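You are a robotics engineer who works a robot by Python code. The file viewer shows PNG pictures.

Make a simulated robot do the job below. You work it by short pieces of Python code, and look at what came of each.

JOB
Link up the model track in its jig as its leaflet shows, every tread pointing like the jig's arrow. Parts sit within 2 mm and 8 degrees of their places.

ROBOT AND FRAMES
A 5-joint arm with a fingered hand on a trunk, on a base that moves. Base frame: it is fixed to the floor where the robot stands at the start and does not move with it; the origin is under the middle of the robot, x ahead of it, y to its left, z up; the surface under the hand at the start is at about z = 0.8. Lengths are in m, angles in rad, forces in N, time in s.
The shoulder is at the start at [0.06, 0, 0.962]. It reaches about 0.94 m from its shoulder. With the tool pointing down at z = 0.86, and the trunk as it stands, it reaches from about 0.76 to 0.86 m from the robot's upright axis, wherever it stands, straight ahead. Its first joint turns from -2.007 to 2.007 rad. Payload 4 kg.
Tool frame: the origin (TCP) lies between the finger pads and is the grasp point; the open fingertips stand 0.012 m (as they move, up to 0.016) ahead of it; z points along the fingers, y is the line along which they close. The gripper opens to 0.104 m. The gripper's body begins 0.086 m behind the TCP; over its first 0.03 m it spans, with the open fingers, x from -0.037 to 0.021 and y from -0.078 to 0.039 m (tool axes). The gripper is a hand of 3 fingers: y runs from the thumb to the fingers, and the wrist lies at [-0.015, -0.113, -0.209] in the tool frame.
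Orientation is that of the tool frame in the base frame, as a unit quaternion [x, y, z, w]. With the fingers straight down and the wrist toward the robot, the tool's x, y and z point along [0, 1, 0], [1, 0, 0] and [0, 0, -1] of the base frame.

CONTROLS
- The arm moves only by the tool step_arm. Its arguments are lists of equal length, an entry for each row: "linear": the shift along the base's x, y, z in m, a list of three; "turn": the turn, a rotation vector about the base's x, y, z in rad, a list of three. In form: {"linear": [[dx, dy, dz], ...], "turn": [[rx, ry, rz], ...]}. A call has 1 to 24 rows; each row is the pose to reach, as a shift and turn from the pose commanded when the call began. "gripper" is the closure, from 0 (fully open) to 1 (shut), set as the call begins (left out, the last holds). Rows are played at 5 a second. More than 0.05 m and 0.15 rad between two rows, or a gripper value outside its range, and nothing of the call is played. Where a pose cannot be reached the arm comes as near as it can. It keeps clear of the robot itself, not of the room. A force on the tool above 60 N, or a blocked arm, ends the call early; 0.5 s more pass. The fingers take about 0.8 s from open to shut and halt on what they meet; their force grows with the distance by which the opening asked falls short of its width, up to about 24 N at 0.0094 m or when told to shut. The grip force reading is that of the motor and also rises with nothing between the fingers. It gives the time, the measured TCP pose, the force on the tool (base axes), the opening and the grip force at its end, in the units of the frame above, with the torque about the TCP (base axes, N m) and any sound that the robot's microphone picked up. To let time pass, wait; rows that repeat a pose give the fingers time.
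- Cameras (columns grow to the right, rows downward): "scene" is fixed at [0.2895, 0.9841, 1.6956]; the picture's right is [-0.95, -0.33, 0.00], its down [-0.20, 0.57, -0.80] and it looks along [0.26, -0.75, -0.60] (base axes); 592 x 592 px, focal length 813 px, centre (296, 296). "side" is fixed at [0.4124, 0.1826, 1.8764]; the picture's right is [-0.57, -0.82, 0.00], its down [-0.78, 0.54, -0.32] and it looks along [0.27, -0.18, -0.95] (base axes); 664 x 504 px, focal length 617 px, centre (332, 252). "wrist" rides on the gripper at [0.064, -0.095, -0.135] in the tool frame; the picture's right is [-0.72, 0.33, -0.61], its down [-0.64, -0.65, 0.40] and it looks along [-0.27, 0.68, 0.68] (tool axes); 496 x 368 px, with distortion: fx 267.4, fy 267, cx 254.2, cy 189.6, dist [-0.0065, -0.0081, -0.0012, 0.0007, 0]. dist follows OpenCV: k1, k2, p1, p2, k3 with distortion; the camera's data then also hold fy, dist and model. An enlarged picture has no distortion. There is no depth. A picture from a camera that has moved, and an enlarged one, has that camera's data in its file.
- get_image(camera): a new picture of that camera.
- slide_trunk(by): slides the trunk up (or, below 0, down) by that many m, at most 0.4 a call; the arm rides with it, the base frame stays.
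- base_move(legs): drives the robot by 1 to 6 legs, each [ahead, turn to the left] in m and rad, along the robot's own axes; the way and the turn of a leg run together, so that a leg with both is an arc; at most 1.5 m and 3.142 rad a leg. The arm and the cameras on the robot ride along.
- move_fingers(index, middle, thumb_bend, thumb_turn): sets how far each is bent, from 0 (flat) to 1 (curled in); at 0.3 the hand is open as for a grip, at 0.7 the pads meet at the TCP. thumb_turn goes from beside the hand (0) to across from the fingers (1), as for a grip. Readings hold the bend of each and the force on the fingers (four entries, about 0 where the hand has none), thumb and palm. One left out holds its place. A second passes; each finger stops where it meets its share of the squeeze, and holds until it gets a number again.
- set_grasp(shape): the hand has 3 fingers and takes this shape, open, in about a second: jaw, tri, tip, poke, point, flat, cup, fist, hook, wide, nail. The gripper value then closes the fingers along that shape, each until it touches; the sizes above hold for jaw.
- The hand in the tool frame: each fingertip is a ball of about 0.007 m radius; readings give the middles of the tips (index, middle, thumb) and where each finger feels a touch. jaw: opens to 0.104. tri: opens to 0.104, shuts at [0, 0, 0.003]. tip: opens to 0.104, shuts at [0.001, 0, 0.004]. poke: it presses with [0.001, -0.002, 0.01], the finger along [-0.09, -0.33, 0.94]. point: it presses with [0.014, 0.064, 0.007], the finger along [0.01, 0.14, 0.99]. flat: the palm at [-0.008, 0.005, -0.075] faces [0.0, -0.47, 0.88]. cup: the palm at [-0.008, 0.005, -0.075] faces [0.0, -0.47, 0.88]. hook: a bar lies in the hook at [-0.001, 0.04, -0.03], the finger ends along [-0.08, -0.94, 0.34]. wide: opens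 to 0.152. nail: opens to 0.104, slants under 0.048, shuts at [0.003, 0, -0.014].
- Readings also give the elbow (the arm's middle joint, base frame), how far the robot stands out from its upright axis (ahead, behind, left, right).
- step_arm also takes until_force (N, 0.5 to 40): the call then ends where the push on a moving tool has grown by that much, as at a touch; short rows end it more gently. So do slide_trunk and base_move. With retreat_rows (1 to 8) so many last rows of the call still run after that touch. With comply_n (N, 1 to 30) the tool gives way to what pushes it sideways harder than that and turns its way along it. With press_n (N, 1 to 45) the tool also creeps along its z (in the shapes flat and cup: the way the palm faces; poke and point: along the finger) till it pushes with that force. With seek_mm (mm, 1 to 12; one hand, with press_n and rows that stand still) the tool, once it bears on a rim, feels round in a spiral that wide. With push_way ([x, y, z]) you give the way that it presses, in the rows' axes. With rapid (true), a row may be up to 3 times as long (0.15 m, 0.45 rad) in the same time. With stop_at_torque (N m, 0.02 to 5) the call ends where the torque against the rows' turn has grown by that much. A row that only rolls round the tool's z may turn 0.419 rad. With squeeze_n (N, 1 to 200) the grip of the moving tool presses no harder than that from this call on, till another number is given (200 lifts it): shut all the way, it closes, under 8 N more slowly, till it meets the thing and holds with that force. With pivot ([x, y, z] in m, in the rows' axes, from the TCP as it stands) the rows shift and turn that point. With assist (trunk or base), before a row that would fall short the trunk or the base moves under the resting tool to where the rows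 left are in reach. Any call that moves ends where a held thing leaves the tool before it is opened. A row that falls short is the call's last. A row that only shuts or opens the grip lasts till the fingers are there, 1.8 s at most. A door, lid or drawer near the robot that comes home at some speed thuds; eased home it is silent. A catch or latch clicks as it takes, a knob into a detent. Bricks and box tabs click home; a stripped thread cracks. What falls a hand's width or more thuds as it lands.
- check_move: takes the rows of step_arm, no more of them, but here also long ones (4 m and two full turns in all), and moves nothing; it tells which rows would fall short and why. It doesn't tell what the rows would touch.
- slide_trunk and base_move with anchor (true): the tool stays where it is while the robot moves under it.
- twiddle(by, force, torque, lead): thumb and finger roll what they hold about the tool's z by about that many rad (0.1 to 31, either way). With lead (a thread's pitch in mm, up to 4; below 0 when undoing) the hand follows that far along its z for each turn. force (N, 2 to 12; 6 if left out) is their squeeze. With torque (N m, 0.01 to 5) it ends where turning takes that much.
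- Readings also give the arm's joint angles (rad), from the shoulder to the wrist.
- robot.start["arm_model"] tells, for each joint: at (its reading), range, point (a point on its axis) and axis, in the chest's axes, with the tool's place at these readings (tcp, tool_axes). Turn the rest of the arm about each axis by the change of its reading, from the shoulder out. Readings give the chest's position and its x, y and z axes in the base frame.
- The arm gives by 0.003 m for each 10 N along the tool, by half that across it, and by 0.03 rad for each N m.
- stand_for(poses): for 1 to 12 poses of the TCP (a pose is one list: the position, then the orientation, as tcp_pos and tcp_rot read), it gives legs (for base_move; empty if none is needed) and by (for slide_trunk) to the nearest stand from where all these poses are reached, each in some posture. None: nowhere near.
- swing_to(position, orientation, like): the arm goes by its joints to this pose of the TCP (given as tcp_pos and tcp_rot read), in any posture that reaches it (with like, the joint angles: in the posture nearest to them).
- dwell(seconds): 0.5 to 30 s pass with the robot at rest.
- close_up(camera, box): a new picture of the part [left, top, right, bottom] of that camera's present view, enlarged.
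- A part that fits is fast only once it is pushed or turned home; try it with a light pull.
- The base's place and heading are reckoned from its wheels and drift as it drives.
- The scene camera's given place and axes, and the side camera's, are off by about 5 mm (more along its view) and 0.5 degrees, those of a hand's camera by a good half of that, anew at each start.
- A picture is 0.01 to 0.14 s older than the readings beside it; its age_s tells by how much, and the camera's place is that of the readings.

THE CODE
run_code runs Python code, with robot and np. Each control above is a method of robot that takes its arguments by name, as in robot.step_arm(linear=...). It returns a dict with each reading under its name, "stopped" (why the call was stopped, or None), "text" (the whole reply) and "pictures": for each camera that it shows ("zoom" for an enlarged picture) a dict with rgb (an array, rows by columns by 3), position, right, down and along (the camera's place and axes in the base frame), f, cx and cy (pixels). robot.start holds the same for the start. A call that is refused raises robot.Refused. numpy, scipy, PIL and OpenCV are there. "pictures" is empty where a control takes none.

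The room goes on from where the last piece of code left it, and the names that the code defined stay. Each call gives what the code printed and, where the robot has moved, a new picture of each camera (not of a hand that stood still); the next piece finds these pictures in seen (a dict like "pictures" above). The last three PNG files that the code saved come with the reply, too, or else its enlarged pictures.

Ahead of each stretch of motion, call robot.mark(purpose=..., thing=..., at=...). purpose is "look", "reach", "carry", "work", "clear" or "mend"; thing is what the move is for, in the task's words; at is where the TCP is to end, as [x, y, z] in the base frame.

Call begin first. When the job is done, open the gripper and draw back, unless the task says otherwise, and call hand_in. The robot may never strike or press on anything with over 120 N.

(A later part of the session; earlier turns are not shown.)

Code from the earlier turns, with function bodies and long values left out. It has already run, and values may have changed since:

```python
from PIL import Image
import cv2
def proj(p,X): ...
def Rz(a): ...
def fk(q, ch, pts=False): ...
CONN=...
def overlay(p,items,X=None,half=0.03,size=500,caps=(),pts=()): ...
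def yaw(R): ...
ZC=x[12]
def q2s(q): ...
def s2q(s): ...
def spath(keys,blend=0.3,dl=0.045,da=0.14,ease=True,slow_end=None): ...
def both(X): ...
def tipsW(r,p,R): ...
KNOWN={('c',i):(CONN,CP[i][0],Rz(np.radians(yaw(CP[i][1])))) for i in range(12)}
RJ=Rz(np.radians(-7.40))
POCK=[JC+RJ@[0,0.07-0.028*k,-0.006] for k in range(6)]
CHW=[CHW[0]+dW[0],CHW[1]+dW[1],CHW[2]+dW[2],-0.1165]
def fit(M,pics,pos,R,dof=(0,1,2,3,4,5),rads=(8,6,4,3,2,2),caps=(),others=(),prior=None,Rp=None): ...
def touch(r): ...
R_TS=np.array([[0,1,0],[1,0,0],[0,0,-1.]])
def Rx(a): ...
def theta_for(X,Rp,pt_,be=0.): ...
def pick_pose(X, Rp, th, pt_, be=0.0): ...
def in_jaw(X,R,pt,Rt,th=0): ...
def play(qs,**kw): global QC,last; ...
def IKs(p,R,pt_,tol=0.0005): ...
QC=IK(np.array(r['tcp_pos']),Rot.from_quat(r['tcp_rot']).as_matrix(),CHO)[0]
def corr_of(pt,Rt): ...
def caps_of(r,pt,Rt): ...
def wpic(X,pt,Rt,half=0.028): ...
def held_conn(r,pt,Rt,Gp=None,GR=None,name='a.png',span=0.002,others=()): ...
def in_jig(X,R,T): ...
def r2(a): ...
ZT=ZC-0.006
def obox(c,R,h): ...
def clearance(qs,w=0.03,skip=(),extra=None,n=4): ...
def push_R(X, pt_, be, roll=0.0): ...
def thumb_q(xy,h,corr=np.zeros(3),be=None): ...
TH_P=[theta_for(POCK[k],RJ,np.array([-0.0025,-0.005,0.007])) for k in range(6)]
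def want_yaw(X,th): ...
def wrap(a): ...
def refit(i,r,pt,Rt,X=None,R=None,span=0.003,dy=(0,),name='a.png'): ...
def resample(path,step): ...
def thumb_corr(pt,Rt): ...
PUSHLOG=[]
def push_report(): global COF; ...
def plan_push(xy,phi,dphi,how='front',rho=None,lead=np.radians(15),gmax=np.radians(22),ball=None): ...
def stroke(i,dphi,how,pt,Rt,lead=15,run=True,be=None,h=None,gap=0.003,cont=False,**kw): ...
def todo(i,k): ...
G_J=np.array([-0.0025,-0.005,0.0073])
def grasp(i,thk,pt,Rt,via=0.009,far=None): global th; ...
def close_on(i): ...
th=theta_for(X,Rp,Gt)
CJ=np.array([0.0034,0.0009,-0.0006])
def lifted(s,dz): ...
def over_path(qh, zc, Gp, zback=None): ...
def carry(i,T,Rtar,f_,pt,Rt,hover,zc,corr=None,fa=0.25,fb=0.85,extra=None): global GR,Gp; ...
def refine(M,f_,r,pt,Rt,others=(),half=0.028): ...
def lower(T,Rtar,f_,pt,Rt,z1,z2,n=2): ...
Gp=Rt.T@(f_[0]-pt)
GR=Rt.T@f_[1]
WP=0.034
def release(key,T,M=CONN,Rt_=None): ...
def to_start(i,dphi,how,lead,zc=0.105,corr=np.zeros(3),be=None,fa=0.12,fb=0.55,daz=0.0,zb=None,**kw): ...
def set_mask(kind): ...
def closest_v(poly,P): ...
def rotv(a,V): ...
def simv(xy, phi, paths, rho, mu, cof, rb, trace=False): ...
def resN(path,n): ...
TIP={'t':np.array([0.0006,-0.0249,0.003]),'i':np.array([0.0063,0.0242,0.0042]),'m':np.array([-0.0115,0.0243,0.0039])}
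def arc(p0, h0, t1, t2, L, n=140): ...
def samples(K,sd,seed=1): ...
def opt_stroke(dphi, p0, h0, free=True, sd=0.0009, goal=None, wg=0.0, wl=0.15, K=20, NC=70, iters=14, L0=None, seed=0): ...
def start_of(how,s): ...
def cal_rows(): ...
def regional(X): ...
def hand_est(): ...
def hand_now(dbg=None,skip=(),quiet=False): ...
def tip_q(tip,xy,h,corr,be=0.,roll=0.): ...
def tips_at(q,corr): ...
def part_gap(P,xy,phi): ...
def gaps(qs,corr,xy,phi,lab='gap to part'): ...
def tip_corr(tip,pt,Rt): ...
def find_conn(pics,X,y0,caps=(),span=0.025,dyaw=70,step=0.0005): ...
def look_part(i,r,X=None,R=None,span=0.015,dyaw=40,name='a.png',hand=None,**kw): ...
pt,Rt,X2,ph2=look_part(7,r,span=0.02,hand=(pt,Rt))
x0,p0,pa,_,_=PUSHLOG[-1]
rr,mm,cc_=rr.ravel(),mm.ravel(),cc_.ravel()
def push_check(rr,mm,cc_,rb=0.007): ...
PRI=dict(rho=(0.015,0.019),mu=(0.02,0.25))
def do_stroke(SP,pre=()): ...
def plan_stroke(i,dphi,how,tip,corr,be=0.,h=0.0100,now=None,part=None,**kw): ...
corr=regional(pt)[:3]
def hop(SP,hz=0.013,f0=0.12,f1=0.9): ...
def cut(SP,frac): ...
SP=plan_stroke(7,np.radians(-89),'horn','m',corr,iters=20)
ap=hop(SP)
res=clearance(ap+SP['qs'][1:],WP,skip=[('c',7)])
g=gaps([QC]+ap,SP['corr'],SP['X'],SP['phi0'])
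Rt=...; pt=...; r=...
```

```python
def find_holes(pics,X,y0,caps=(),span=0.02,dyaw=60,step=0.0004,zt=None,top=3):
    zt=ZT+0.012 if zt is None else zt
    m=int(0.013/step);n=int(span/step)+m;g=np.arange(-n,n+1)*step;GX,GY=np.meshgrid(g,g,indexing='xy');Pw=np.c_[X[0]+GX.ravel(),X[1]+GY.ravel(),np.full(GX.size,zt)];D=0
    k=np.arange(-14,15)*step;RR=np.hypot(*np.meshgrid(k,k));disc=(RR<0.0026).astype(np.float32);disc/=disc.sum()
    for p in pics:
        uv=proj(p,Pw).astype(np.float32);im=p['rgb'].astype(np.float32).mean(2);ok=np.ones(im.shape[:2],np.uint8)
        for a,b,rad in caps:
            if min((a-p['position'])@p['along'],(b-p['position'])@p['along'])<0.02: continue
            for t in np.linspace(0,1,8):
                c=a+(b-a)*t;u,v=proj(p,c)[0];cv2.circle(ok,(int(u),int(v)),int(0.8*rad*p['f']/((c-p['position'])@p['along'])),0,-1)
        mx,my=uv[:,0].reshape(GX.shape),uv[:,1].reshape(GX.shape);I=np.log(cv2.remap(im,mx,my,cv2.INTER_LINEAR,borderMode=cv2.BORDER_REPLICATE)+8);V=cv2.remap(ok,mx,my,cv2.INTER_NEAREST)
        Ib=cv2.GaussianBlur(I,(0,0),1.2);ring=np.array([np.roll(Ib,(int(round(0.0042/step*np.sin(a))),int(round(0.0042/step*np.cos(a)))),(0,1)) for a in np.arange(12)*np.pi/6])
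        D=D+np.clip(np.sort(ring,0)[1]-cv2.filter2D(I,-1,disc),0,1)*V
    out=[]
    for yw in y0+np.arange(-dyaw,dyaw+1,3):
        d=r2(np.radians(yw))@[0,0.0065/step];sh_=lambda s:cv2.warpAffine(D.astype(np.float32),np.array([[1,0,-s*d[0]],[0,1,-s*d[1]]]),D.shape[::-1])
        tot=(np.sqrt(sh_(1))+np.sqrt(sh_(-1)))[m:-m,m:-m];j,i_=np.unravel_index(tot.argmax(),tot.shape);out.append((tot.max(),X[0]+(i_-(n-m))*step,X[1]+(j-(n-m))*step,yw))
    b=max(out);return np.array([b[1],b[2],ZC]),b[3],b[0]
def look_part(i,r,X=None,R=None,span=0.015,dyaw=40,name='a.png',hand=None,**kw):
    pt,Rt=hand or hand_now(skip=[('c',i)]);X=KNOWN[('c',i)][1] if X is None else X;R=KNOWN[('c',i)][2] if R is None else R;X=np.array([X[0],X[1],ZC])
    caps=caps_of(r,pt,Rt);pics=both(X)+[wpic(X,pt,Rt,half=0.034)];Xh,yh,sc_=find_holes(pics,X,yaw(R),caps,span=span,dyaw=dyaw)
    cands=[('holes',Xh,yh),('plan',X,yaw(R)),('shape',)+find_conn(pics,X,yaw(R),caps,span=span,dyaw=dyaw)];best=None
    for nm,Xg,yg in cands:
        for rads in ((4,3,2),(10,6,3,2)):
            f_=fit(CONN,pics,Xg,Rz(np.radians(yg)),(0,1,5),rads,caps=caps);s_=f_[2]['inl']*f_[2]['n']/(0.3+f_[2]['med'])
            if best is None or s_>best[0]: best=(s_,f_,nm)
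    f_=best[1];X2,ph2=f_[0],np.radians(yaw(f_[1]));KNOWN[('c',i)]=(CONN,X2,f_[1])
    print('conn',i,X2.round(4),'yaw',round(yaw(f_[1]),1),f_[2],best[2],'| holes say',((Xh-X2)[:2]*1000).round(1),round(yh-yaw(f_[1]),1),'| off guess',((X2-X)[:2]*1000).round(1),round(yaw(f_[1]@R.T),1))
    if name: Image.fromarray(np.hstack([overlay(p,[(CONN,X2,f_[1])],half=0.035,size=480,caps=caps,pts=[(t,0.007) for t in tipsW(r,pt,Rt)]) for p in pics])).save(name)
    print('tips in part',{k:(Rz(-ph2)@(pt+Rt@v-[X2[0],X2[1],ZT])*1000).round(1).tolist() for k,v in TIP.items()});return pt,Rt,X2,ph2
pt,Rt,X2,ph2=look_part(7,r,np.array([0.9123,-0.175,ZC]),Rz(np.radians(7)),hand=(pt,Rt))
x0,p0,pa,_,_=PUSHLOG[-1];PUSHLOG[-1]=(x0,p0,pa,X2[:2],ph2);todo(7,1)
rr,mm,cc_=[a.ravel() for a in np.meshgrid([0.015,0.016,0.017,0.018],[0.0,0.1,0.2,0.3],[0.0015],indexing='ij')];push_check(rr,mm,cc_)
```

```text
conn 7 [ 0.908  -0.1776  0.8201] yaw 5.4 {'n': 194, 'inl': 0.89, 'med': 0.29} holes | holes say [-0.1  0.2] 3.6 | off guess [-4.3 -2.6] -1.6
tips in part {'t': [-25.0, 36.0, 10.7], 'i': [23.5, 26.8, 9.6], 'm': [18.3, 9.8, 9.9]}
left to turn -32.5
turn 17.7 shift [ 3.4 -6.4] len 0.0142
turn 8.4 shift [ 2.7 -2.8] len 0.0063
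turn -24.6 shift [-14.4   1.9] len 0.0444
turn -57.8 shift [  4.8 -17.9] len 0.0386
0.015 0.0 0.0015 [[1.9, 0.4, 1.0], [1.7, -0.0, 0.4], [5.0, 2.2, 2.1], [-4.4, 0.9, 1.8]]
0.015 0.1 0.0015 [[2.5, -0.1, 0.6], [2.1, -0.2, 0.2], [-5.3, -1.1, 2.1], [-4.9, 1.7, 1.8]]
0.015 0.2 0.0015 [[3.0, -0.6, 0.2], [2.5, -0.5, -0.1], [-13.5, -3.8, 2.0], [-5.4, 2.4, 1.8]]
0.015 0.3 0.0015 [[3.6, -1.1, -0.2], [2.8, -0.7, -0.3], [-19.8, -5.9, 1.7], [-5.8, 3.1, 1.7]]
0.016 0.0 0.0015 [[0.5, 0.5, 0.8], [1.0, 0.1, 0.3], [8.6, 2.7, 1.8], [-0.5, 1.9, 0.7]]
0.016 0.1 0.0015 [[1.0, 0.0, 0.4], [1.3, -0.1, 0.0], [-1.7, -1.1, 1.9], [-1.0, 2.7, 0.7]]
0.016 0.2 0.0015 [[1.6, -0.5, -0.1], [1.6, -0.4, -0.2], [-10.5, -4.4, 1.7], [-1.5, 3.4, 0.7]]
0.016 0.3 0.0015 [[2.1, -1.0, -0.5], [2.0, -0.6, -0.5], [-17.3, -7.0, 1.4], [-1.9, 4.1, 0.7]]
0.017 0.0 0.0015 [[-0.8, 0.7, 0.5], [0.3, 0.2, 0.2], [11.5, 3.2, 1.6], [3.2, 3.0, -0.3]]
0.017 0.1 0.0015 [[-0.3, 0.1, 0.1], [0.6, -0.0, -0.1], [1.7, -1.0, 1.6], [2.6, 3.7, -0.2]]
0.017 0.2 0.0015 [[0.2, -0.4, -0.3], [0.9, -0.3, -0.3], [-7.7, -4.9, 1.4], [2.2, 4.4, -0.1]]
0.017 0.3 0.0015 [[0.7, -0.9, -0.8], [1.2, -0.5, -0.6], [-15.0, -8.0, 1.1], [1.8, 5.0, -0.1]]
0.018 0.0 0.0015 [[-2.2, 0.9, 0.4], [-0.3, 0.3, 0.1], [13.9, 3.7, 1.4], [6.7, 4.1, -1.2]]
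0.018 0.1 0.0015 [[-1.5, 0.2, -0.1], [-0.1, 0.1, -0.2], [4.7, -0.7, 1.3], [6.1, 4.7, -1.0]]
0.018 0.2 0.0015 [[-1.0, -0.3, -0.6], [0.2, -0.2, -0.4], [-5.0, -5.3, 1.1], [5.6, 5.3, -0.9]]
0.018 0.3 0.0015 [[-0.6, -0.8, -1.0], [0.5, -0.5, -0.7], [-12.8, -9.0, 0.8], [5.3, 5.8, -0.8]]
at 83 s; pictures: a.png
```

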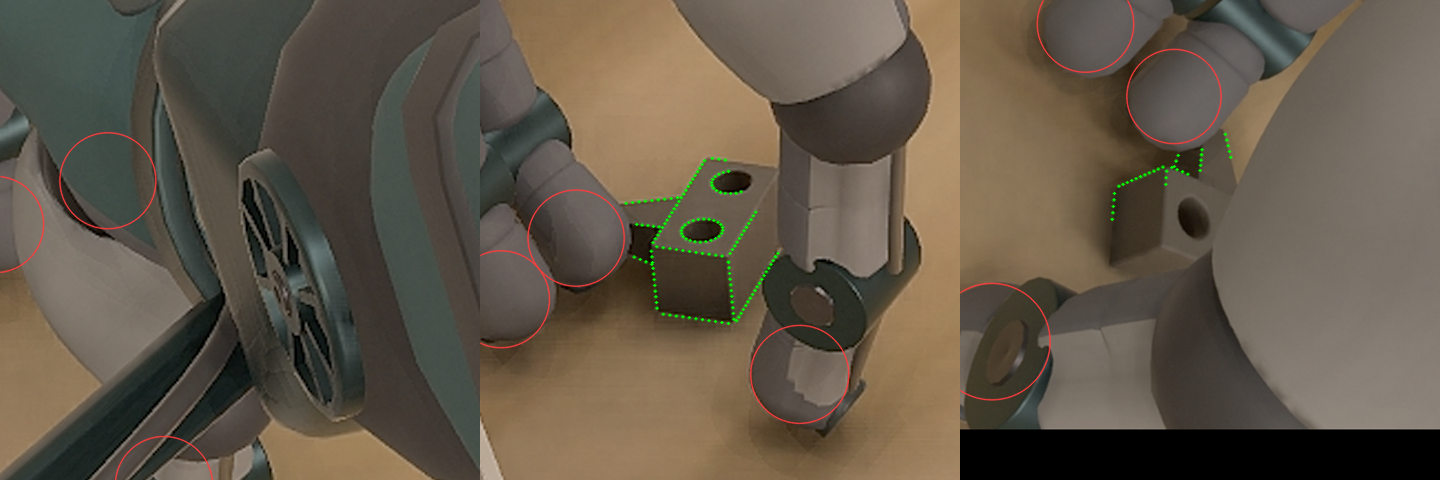

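```python
PRI=dict(rho=(0.015,0.0175),mu=(0.0,0.15))
corr=tip_corr('m',pt,Rt)
SP=plan_stroke(7,np.radians(-33),'horn','m',corr,now=pt+Rt@TIP['m'],iters=16)
res=clearance(SP['qs'][1:],WP,skip=[('c',7)]);assert res[0][1][0]>0.001
r,pt,Rt=do_stroke(SP);todo(7,1)
```

```text
stroke len 20.2 mm, turn -32.8 +- 1.7 (min -36 max -30) shift [-4.1 -9. ] +- [0.4 0.5] start [18.3  9.8] heading [-99.   7. -24.]
other tips {'t': 20.6, 'i': 8.9} ends at [ 0.9047 -0.187 ] -27.3 ball in part [[17.0, 9.0], [17.0, 9.0], [17.0, 9.0], [16.0, 9.0]]
clearance [('table', 2.0, 1), ('board', 31.3, 1), ('rimB', 39.2, 2), ('sup02', 46.6, 1)] of 3
t 83.8 rows 3 meas-cmd mm [ 0.2  0.2 -2.3] mrad [ 2. -3. -2.] F [-0.6, -0.7, -0.1] fing [0.0, 0.0, 0.0, 0.0, 0.0, 0.2]
hand - model mm [ 0.5  0.3 -0.6] - est [0.1 1.  0.7] mrad [ 3. -2.  1.] {'n': 775.0, 'inl': 0.93, 'med': 0.3, 'used': [('c', 8), ('c', 9)]}
conn 7 [ 0.9045 -0.1887  0.8201] yaw -22.3 {'n': 246, 'inl': 0.68, 'med': 0.52} holes | holes say [-0.2 -0.3] 2.0 | off guess [-0.2 -1.7] 5.0
tips in part {'t': [-35.2, 15.4, 10.0], 'i': [12.4, 28.6, 8.8], 'm': [15.3, 11.0, 9.1]}
turned -27.7 of -32.8 tip off plan [-0.9  1.9 -0.9]
left to turn -5.7
at 84 s; pictures: scene, wrist, side, a.png
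```

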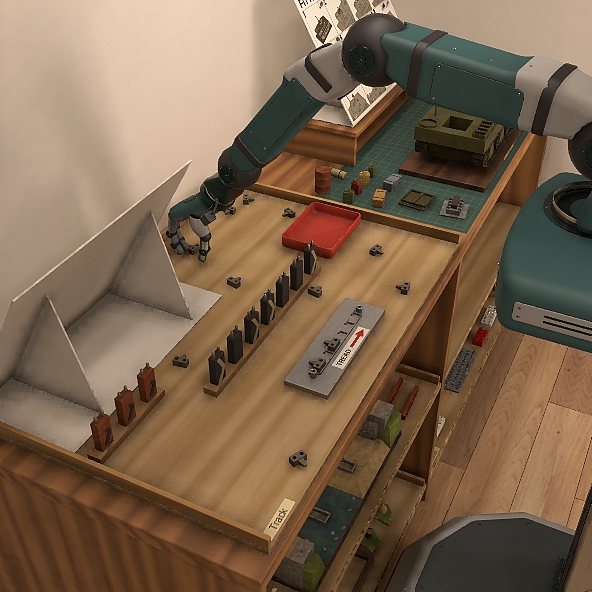

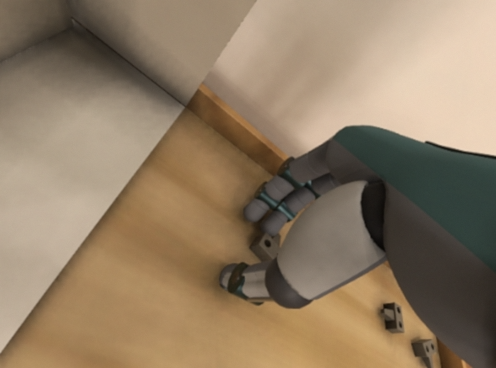

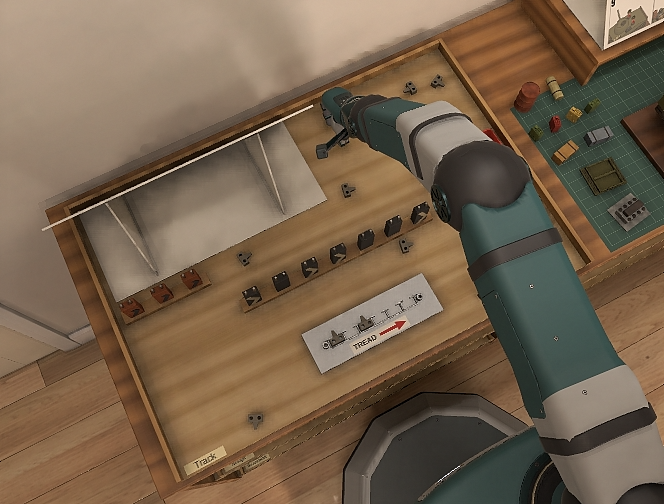

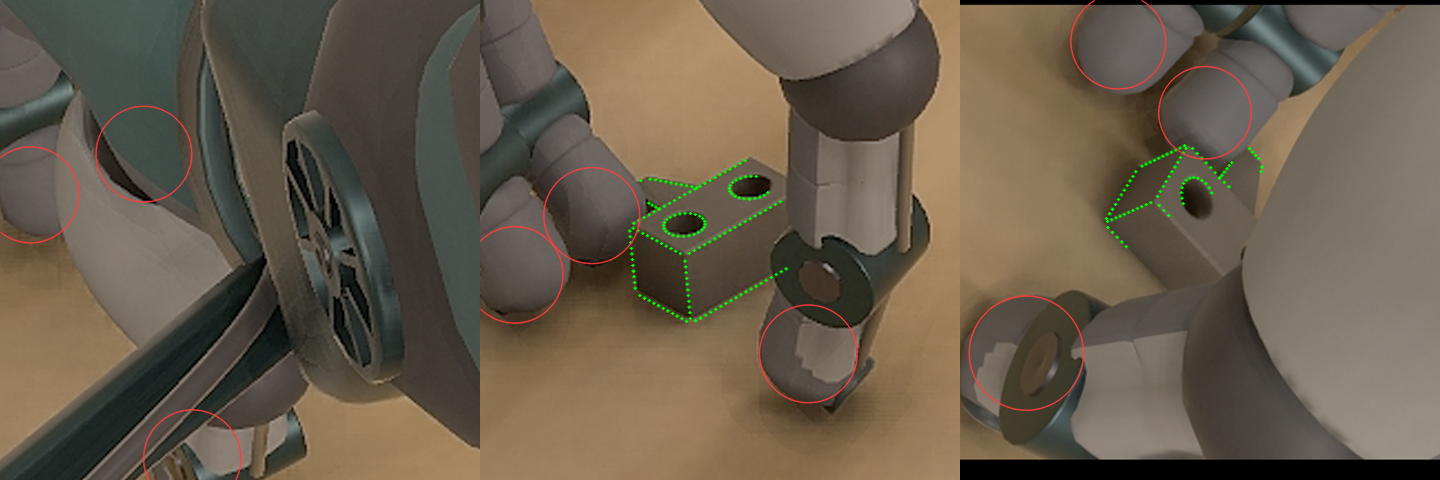

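```python
def plan_grasp(i,thk,pt,Rt,up=0.002,over=False):
    global th
    X,Rp=KNOWN[('c',i)][1:];tp=theta_for(X,Rp,G_J);th=min(thk+np.clip((tp-thk)/3,-0.025,0.025),np.radians(9.7))
    Rg,dy=pick_pose(X,Rp,th,G_J);print('tilt',round(np.degrees(th),1),'for',round(np.degrees(thk),1),'mismatch',round(dy,1))
    corr=(corr_of(pt,Rt)+regional(pt)[:3])/2;qg=IKs(X-corr,Rg,G_J)
    d=Rp.T@(pt+Rt@G_J-X);s0=q2s(QC);sg=q2s(qg)
    def at(dd,f): 
        Rv=pick_pose(X+Rp@dd,Rp,th*f,G_J)[0];return q2s(IKs(X+Rp@dd-corr,Rv,G_J))
    keys=[s0,lifted(s0,0.016),at(np.array([0,0,0.016]),1),sg] if over else [s0,at(np.array([0.001,d[1]*0.85,up]),0.5),at(np.array([0.0005,d[1]*0.3,up]),0.9),sg]
    qs=spath(keys,blend=0.4);g=gaps([QC]+qs,corr,X,np.radians(yaw(Rp)));g2=gaps(qs,corr,X,np.radians(yaw(Rp)),'after row 1');res=clearance(qs,WP,skip=[('c',i)])
    return qs,g2,res
def do_grasp(i,qs):
    robot.mark(purpose='reach',thing='connector',at=fk(qs[-1],CHW)[0].tolist())
    r=play(qs,squeeze_n=10);touch(r)
    pt,Rt,X2,ph2=look_part(i,r,span=0.006,dyaw=15);in_jaw(*KNOWN[('c',i)][1:],pt,Rt,th);return r,pt,Rt
qs,g,res=plan_grasp(7,TH_P[1],pt,Rt)
if min(g.values())>0.001 and res[0][1][0]>-0.001: r,pt,Rt=do_grasp(7,qs)
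```

```text
tilt 8.0 for 9.4 mismatch -3.9
gap to part {'t': np.float64(6.1), 'i': np.float64(5.3), 'm': np.float64(0.2)}
after row 1 {'t': np.float64(6.1), 'i': np.float64(5.3), 'm': np.float64(3.2)}
clearance [('table', 0.8, 3), ('board', 21.0, 2), ('rimB', 29.5, 1), ('sup02', 60.1, 1)] of 3
t 84.8 rows 3 meas-cmd mm [ 1.   0.9 -1.7] mrad [-1. -5. -1.] F [0.9, 0.4, 0.7] fing [0.0, 0.6, 0.0, 0.0, 0.1, 0.0]
touch [None, [-0.0161, 0.0218, 0.012], None]
no landmarks; est - model [ 0.9 -0.4 -0.3] {'n': 0}
conn 7 [ 0.9038 -0.1893  0.8201] yaw -25.1 {'n': 370, 'inl': 0.66, 'med': 0.55} holes | holes say [-0.5 -0.2] -0.2 | off guess [-0.7 -0.6] -2.8
tips in part {'t': [-19.5, 3.6, 10.6], 'i': [29.7, 8.6, 10.3], 'm': [29.5, -9.1, 8.1]}
part in jaw [-3.28 -5.39  7.11] yaw,pitch,roll [ 1.   0.1 -0. ]
at 85 s; pictures: scene, wrist, side, a.png
```

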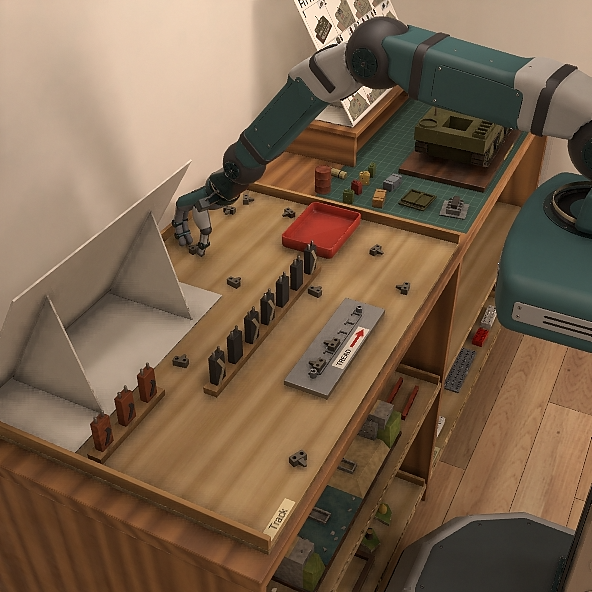

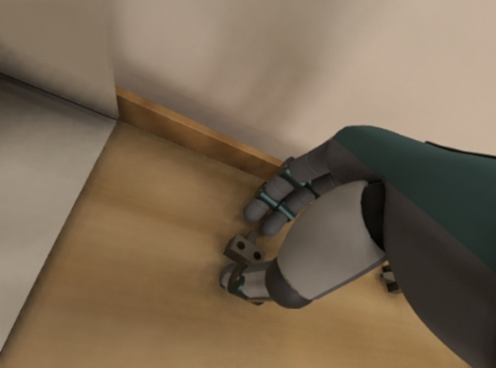

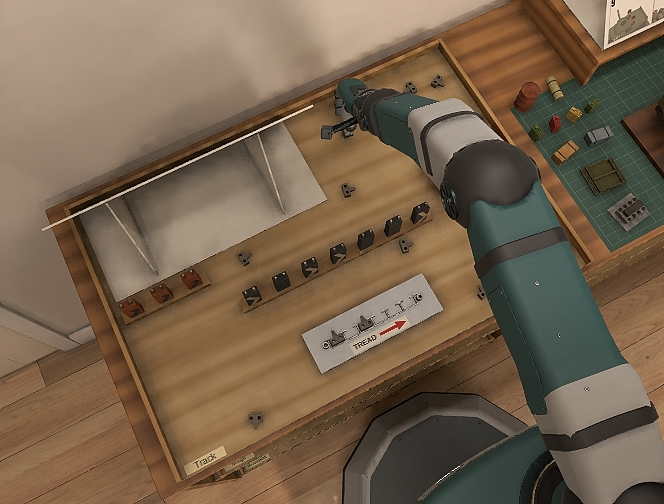

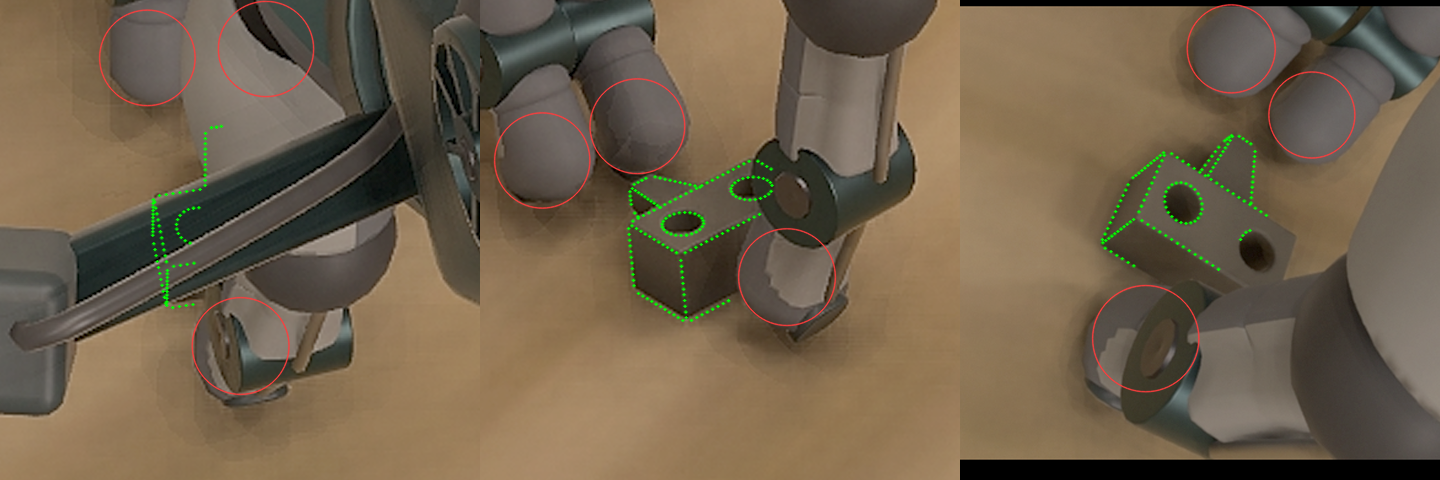

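```python
def close_on(i,dz=0.0006):
    q=s2q(lifted(q2s(QC),dz));r=play([q,q.copy()],gripper=1.0);touch(r);print(r['grip_width'],r['grasp_force'])
    pt,Rt=hand_now(skip=[('c',i)]);f_=held_conn(r,pt,Rt,GR=R_TS@Rx(-th),name='b.png');return r,pt,Rt,f_
r,pt,Rt,f_=close_on(7)
```

```text
t 86.3 rows 2 meas-cmd mm [-0.4 -0.5 -0.1] mrad [-3. -3.  2.] F [-1.0, 0.9, 1.4] fing [3.2, 2.8, 0.0, 0.0, 5.6, 0.0]
touch [[0.0028, 0.0042, 0.0064], [-0.0068, 0.0048, 0.0055], [0.0001, -0.0112, 0.0037]]
0.0052 9.9
no landmarks; est - model [ 0.4 -1.2  0.7] {'n': 0}
{'n': 182, 'inl': 0.85, 'med': 0.33} world ypr [-27.    4.8   0.2] z 0.8204
part in jaw [-3.12 -5.59  8.52] yaw,pitch,roll [-1.   4.9  0.2]
at 86 s; pictures: scene, wrist, side, b.png
```

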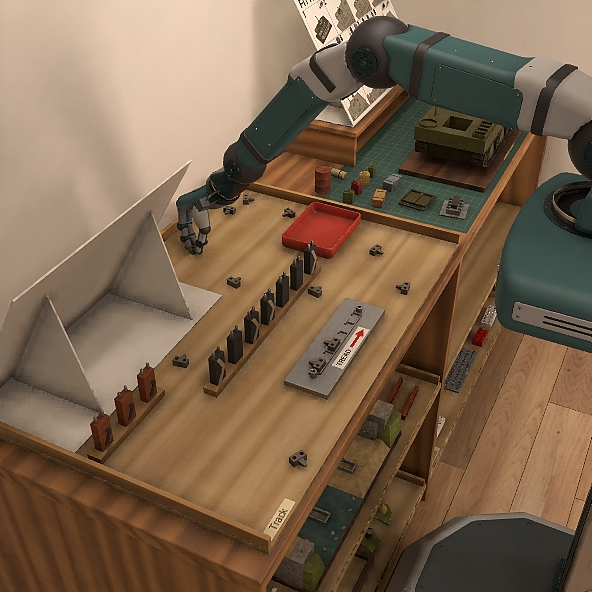

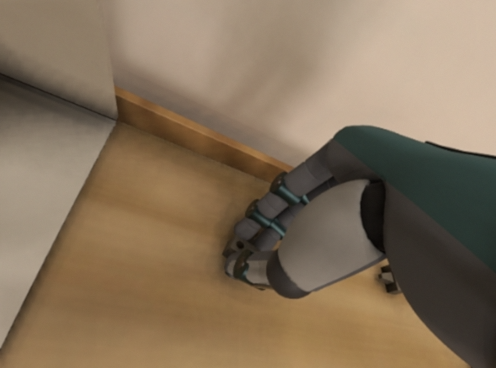

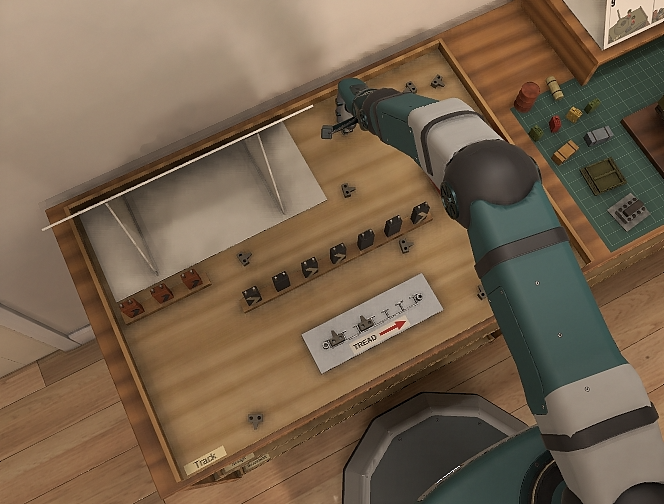

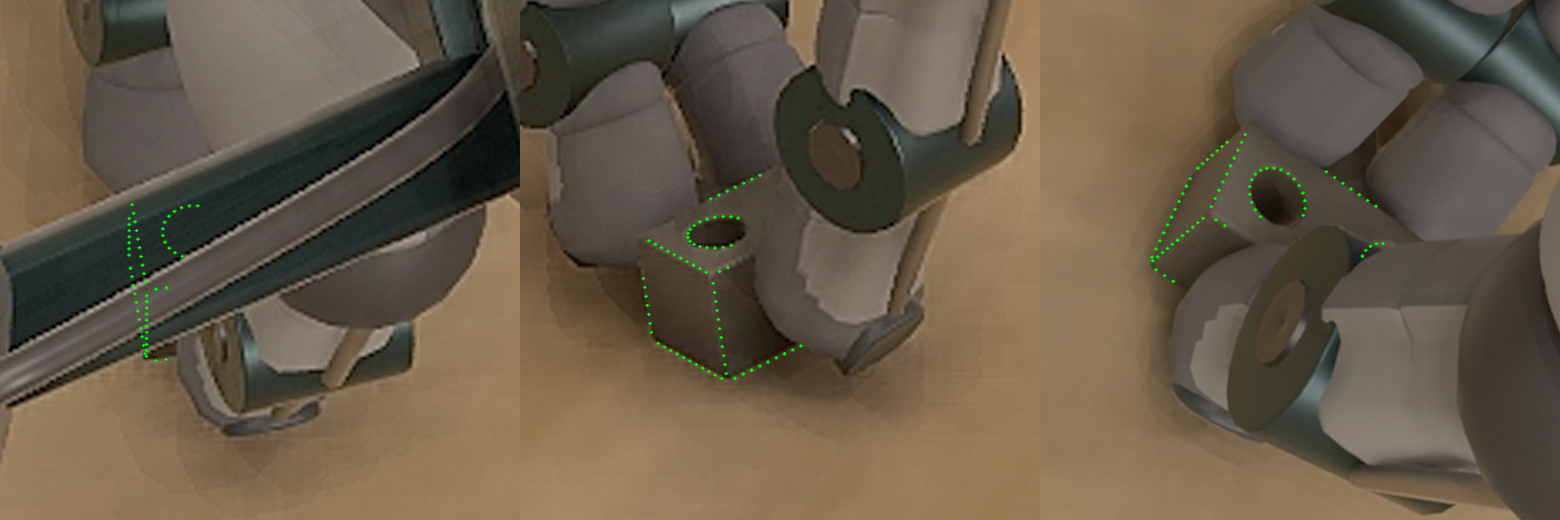

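```python
print(POCK[1],CJ,regional(POCK[1])[:3])
T=POCK[1]
qs=carry(('c',7),T,RJ,f_,pt,Rt,0.010,0.915,corr=np.array([0.0037,0.0008,-0.001]))
print([fk(q,CHW)[0].round(3).tolist() for q in qs],max(q[2] for q in qs))
```

```text
[0.5667 0.0358 0.8321] [ 0.0034  0.0009 -0.0006] [ 0.0039  0.0008 -0.001 ]
clearance [(('p', 2), 1.3, 15), (('p', 0), 4.2, 15), ('table', 4.9, 1), ('jig', 8.4, 15), ('board', 15.4, 2), (('l', 3), 16.5, 9)] of 15
[[0.909, -0.189, 0.844], [0.896, -0.174, 0.866], [0.872, -0.148, 0.888], [0.847, -0.122, 0.91], [0.817, -0.095, 0.922], [0.785, -0.069, 0.924], [0.75, -0.045, 0.924], [0.714, -0.023, 0.924], [0.677, -0.004, 0.924], [0.639, 0.013, 0.922], [0.605, 0.026, 0.903], [0.585, 0.032, 0.882], [0.573, 0.035, 0.869], [0.568, 0.036, 0.86], [0.568, 0.036, 0.852]] 2.502289528253561
at 86 s; pictures: none, as the robot has not moved
```

```python
def near(T,d=0.07): return [v for v in KNOWN.values() if np.linalg.norm(v[1]-T)<d]
def see_held(r,T,name='a.png',span=0.0015):
    pt,Rt=hand_now();f_=held_conn(r,pt,Rt,Gp,GR,name=name,span=span,others=near(T));in_jig(f_[0],f_[1],T);return pt,Rt,f_
robot.mark(purpose='carry',thing='connector',at=(T+[0.005,0,0.008]).tolist())
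r=play(qs);touch(r);print(r['grip_width'],r['grasp_force'])
pt,Rt,f_=see_held(r,T)
```

```text
t 89.8 rows 15 meas-cmd mm [-0.7 -0.   0.1] mrad [-1.  2. -1.] F [0.7, -0.3, 1.0] fing [5.8, 4.4, 0.0, 0.0, 10.0, 0.0]
touch [[0.0066, 0.0026, 0.0049], [-0.0104, 0.0035, 0.0045], [0.0005, -0.0085, 0.0042]]
0.0045 10.3
hand - model mm [ 2.6  0.8 -0.6] - est [ 0.3  0.  -0.3] mrad [-2.  3. -1.] {'n': 1510.0, 'inl': 0.83, 'med': 0.3, 'used': [('j', 0.05), ('l', 0), ('j', 0.1), ('l', 2), ('p', 0)]}
{'n': 264, 'inl': 0.87, 'med': 0.3} world ypr [-5.1  2.  -1.8] z 0.8437
part in jaw [-2.88 -4.73  7.39] yaw,pitch,roll [ 0.3  6.5 -2.5]
off target (jig axes) mm [-0.37 -0.09 11.66] ypr [ 2.3  2.  -1.8]
at 90 s; pictures: scene, wrist, side, a.png
```

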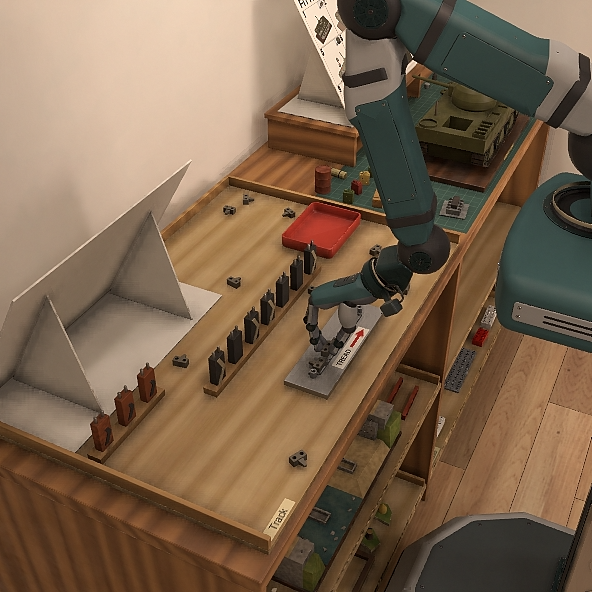

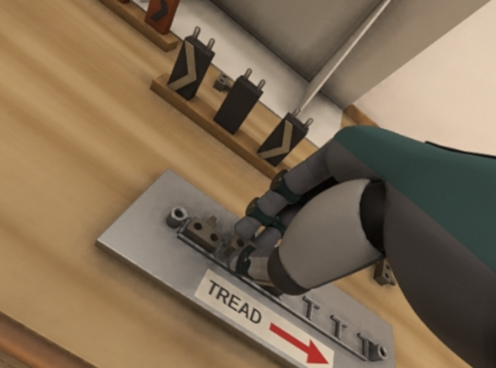

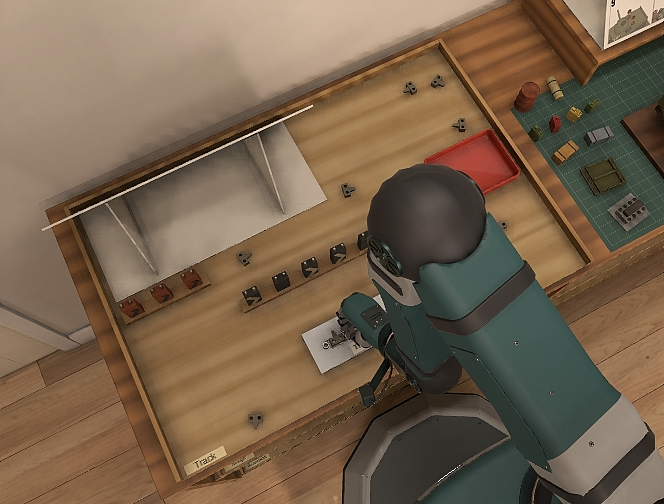

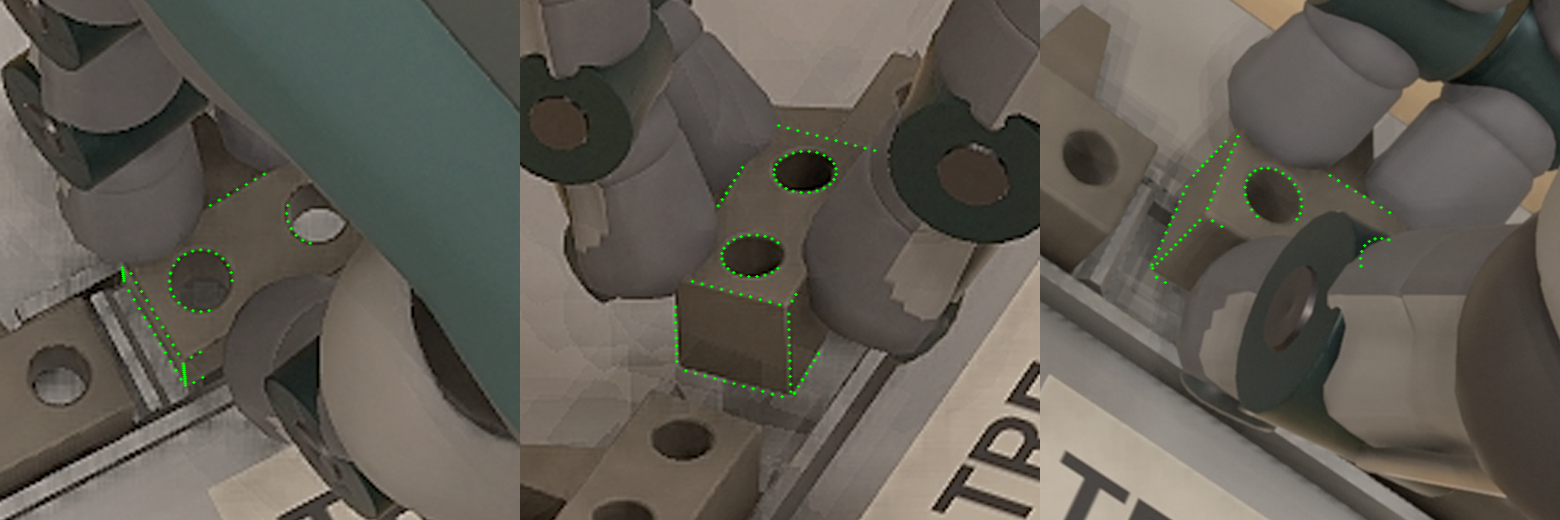

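```python
robot.mark(purpose='carry',thing='connector',at=(T+[0.005,0,0.008]).tolist())
Gp=Rt.T@(f_[0]-pt);GR=Rt.T@f_[1]
r=lower(T,RJ,f_,pt,Rt,0.0065,0.0008)
pt,Rt,f_=see_held(r,T)
```

```text
t 90.8 rows 3 meas-cmd mm [0.5 0.5 0.1] mrad [ 3. -3. -3.] F [-1.7, 0.8, 0.1] fing [5.2, 4.2, 0.1, 0.0, 11.2, 0.0]
touch [[0.0065, 0.0026, 0.0054], [-0.0097, 0.0035, 0.0036], [0.0, -0.0091, 0.0037]]
hand - model mm [ 3.4  0.7 -0.2] - est [ 0.2 -0.3  0.2] mrad [ 0. -2. -4.] {'n': 1441.0, 'inl': 0.86, 'med': 0.27, 'used': [('p', 0), ('j', -0.1), ('l', 0), ('l', 2), ('j', 0.1)]}
{'n': 264, 'inl': 0.8, 'med': 0.36} world ypr [-8.1  0.7 -1.2] z 0.8337
part in jaw [-2.79 -5.19  6.82] yaw,pitch,roll [-0.5  7.3 -4.3]
off target (jig axes) mm [0.28 0.09 1.58] ypr [-0.7  0.7 -1.2]
at 91 s; pictures: scene, wrist, side, a.png
```

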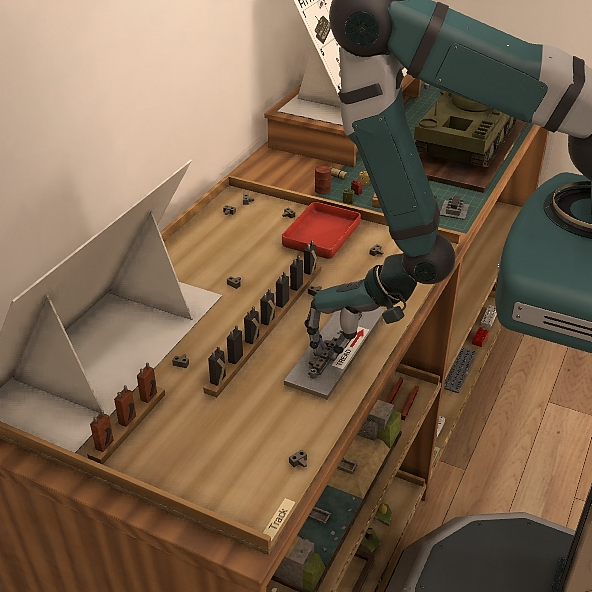

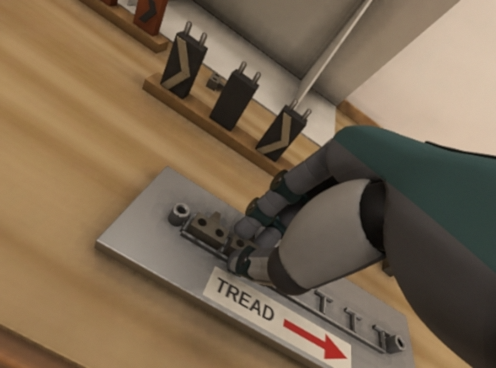

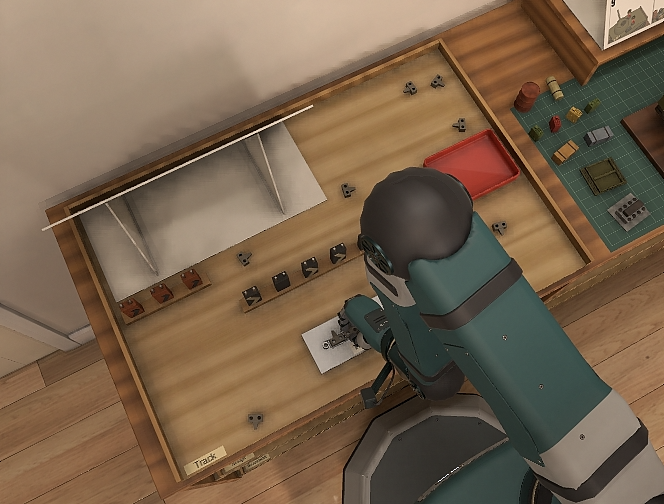

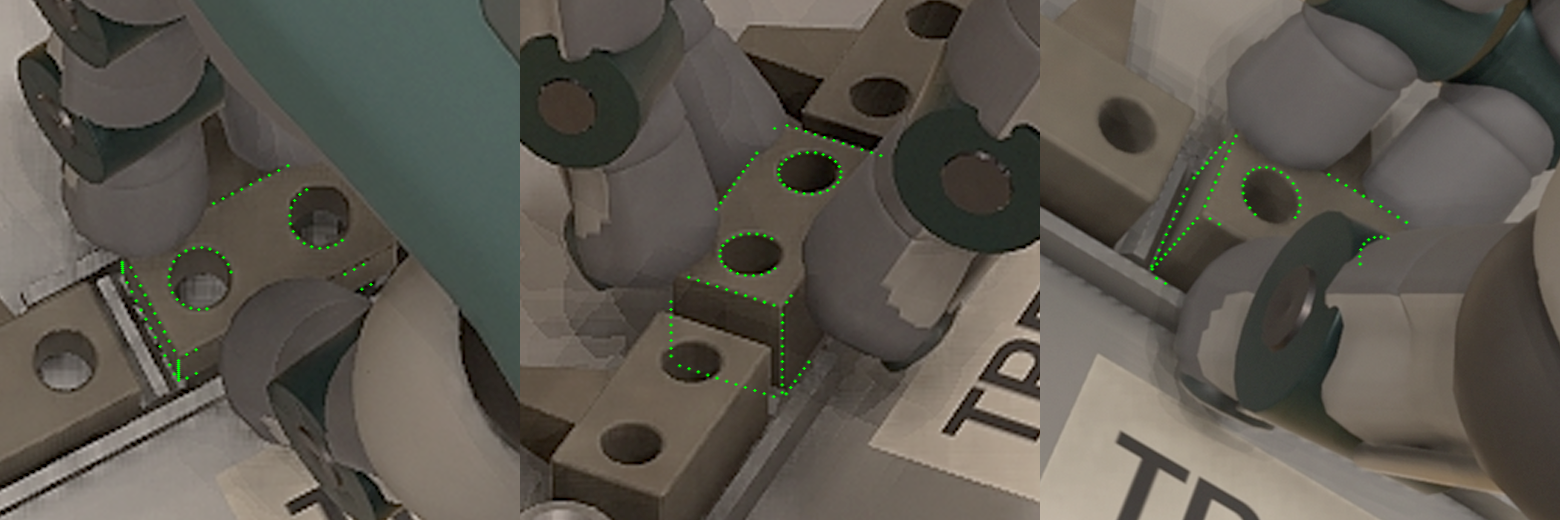

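```python
r,pt,Rt=release(('p',1),T)
```

```text
t 92.1 rows 1 meas-cmd mm [0.9 0.5 0.1] mrad [ 3. -3. -3.] F [-0.5, -0.5, -1.1] fing [0.1, 0.0, 0.1, 0.1, 0.0, 0.0]
hand - model mm [ 3.8  0.7 -0.2] - est [-0.2 -0.2  0.1] mrad [-0. -2. -4.] {'n': 1435.0, 'inl': 0.86, 'med': 0.27, 'used': [('p', 0), ('j', -0.1), ('l', 0), ('l', 2), ('j', 0.1)]}
{'n': 542, 'inl': 0.83, 'med': 0.27}
off target (jig axes) mm [ 0.13  0.31 -0.06] ypr [ 0.  -0.1  0.2]
at 92 s; pictures: scene, wrist, side, a.png
```

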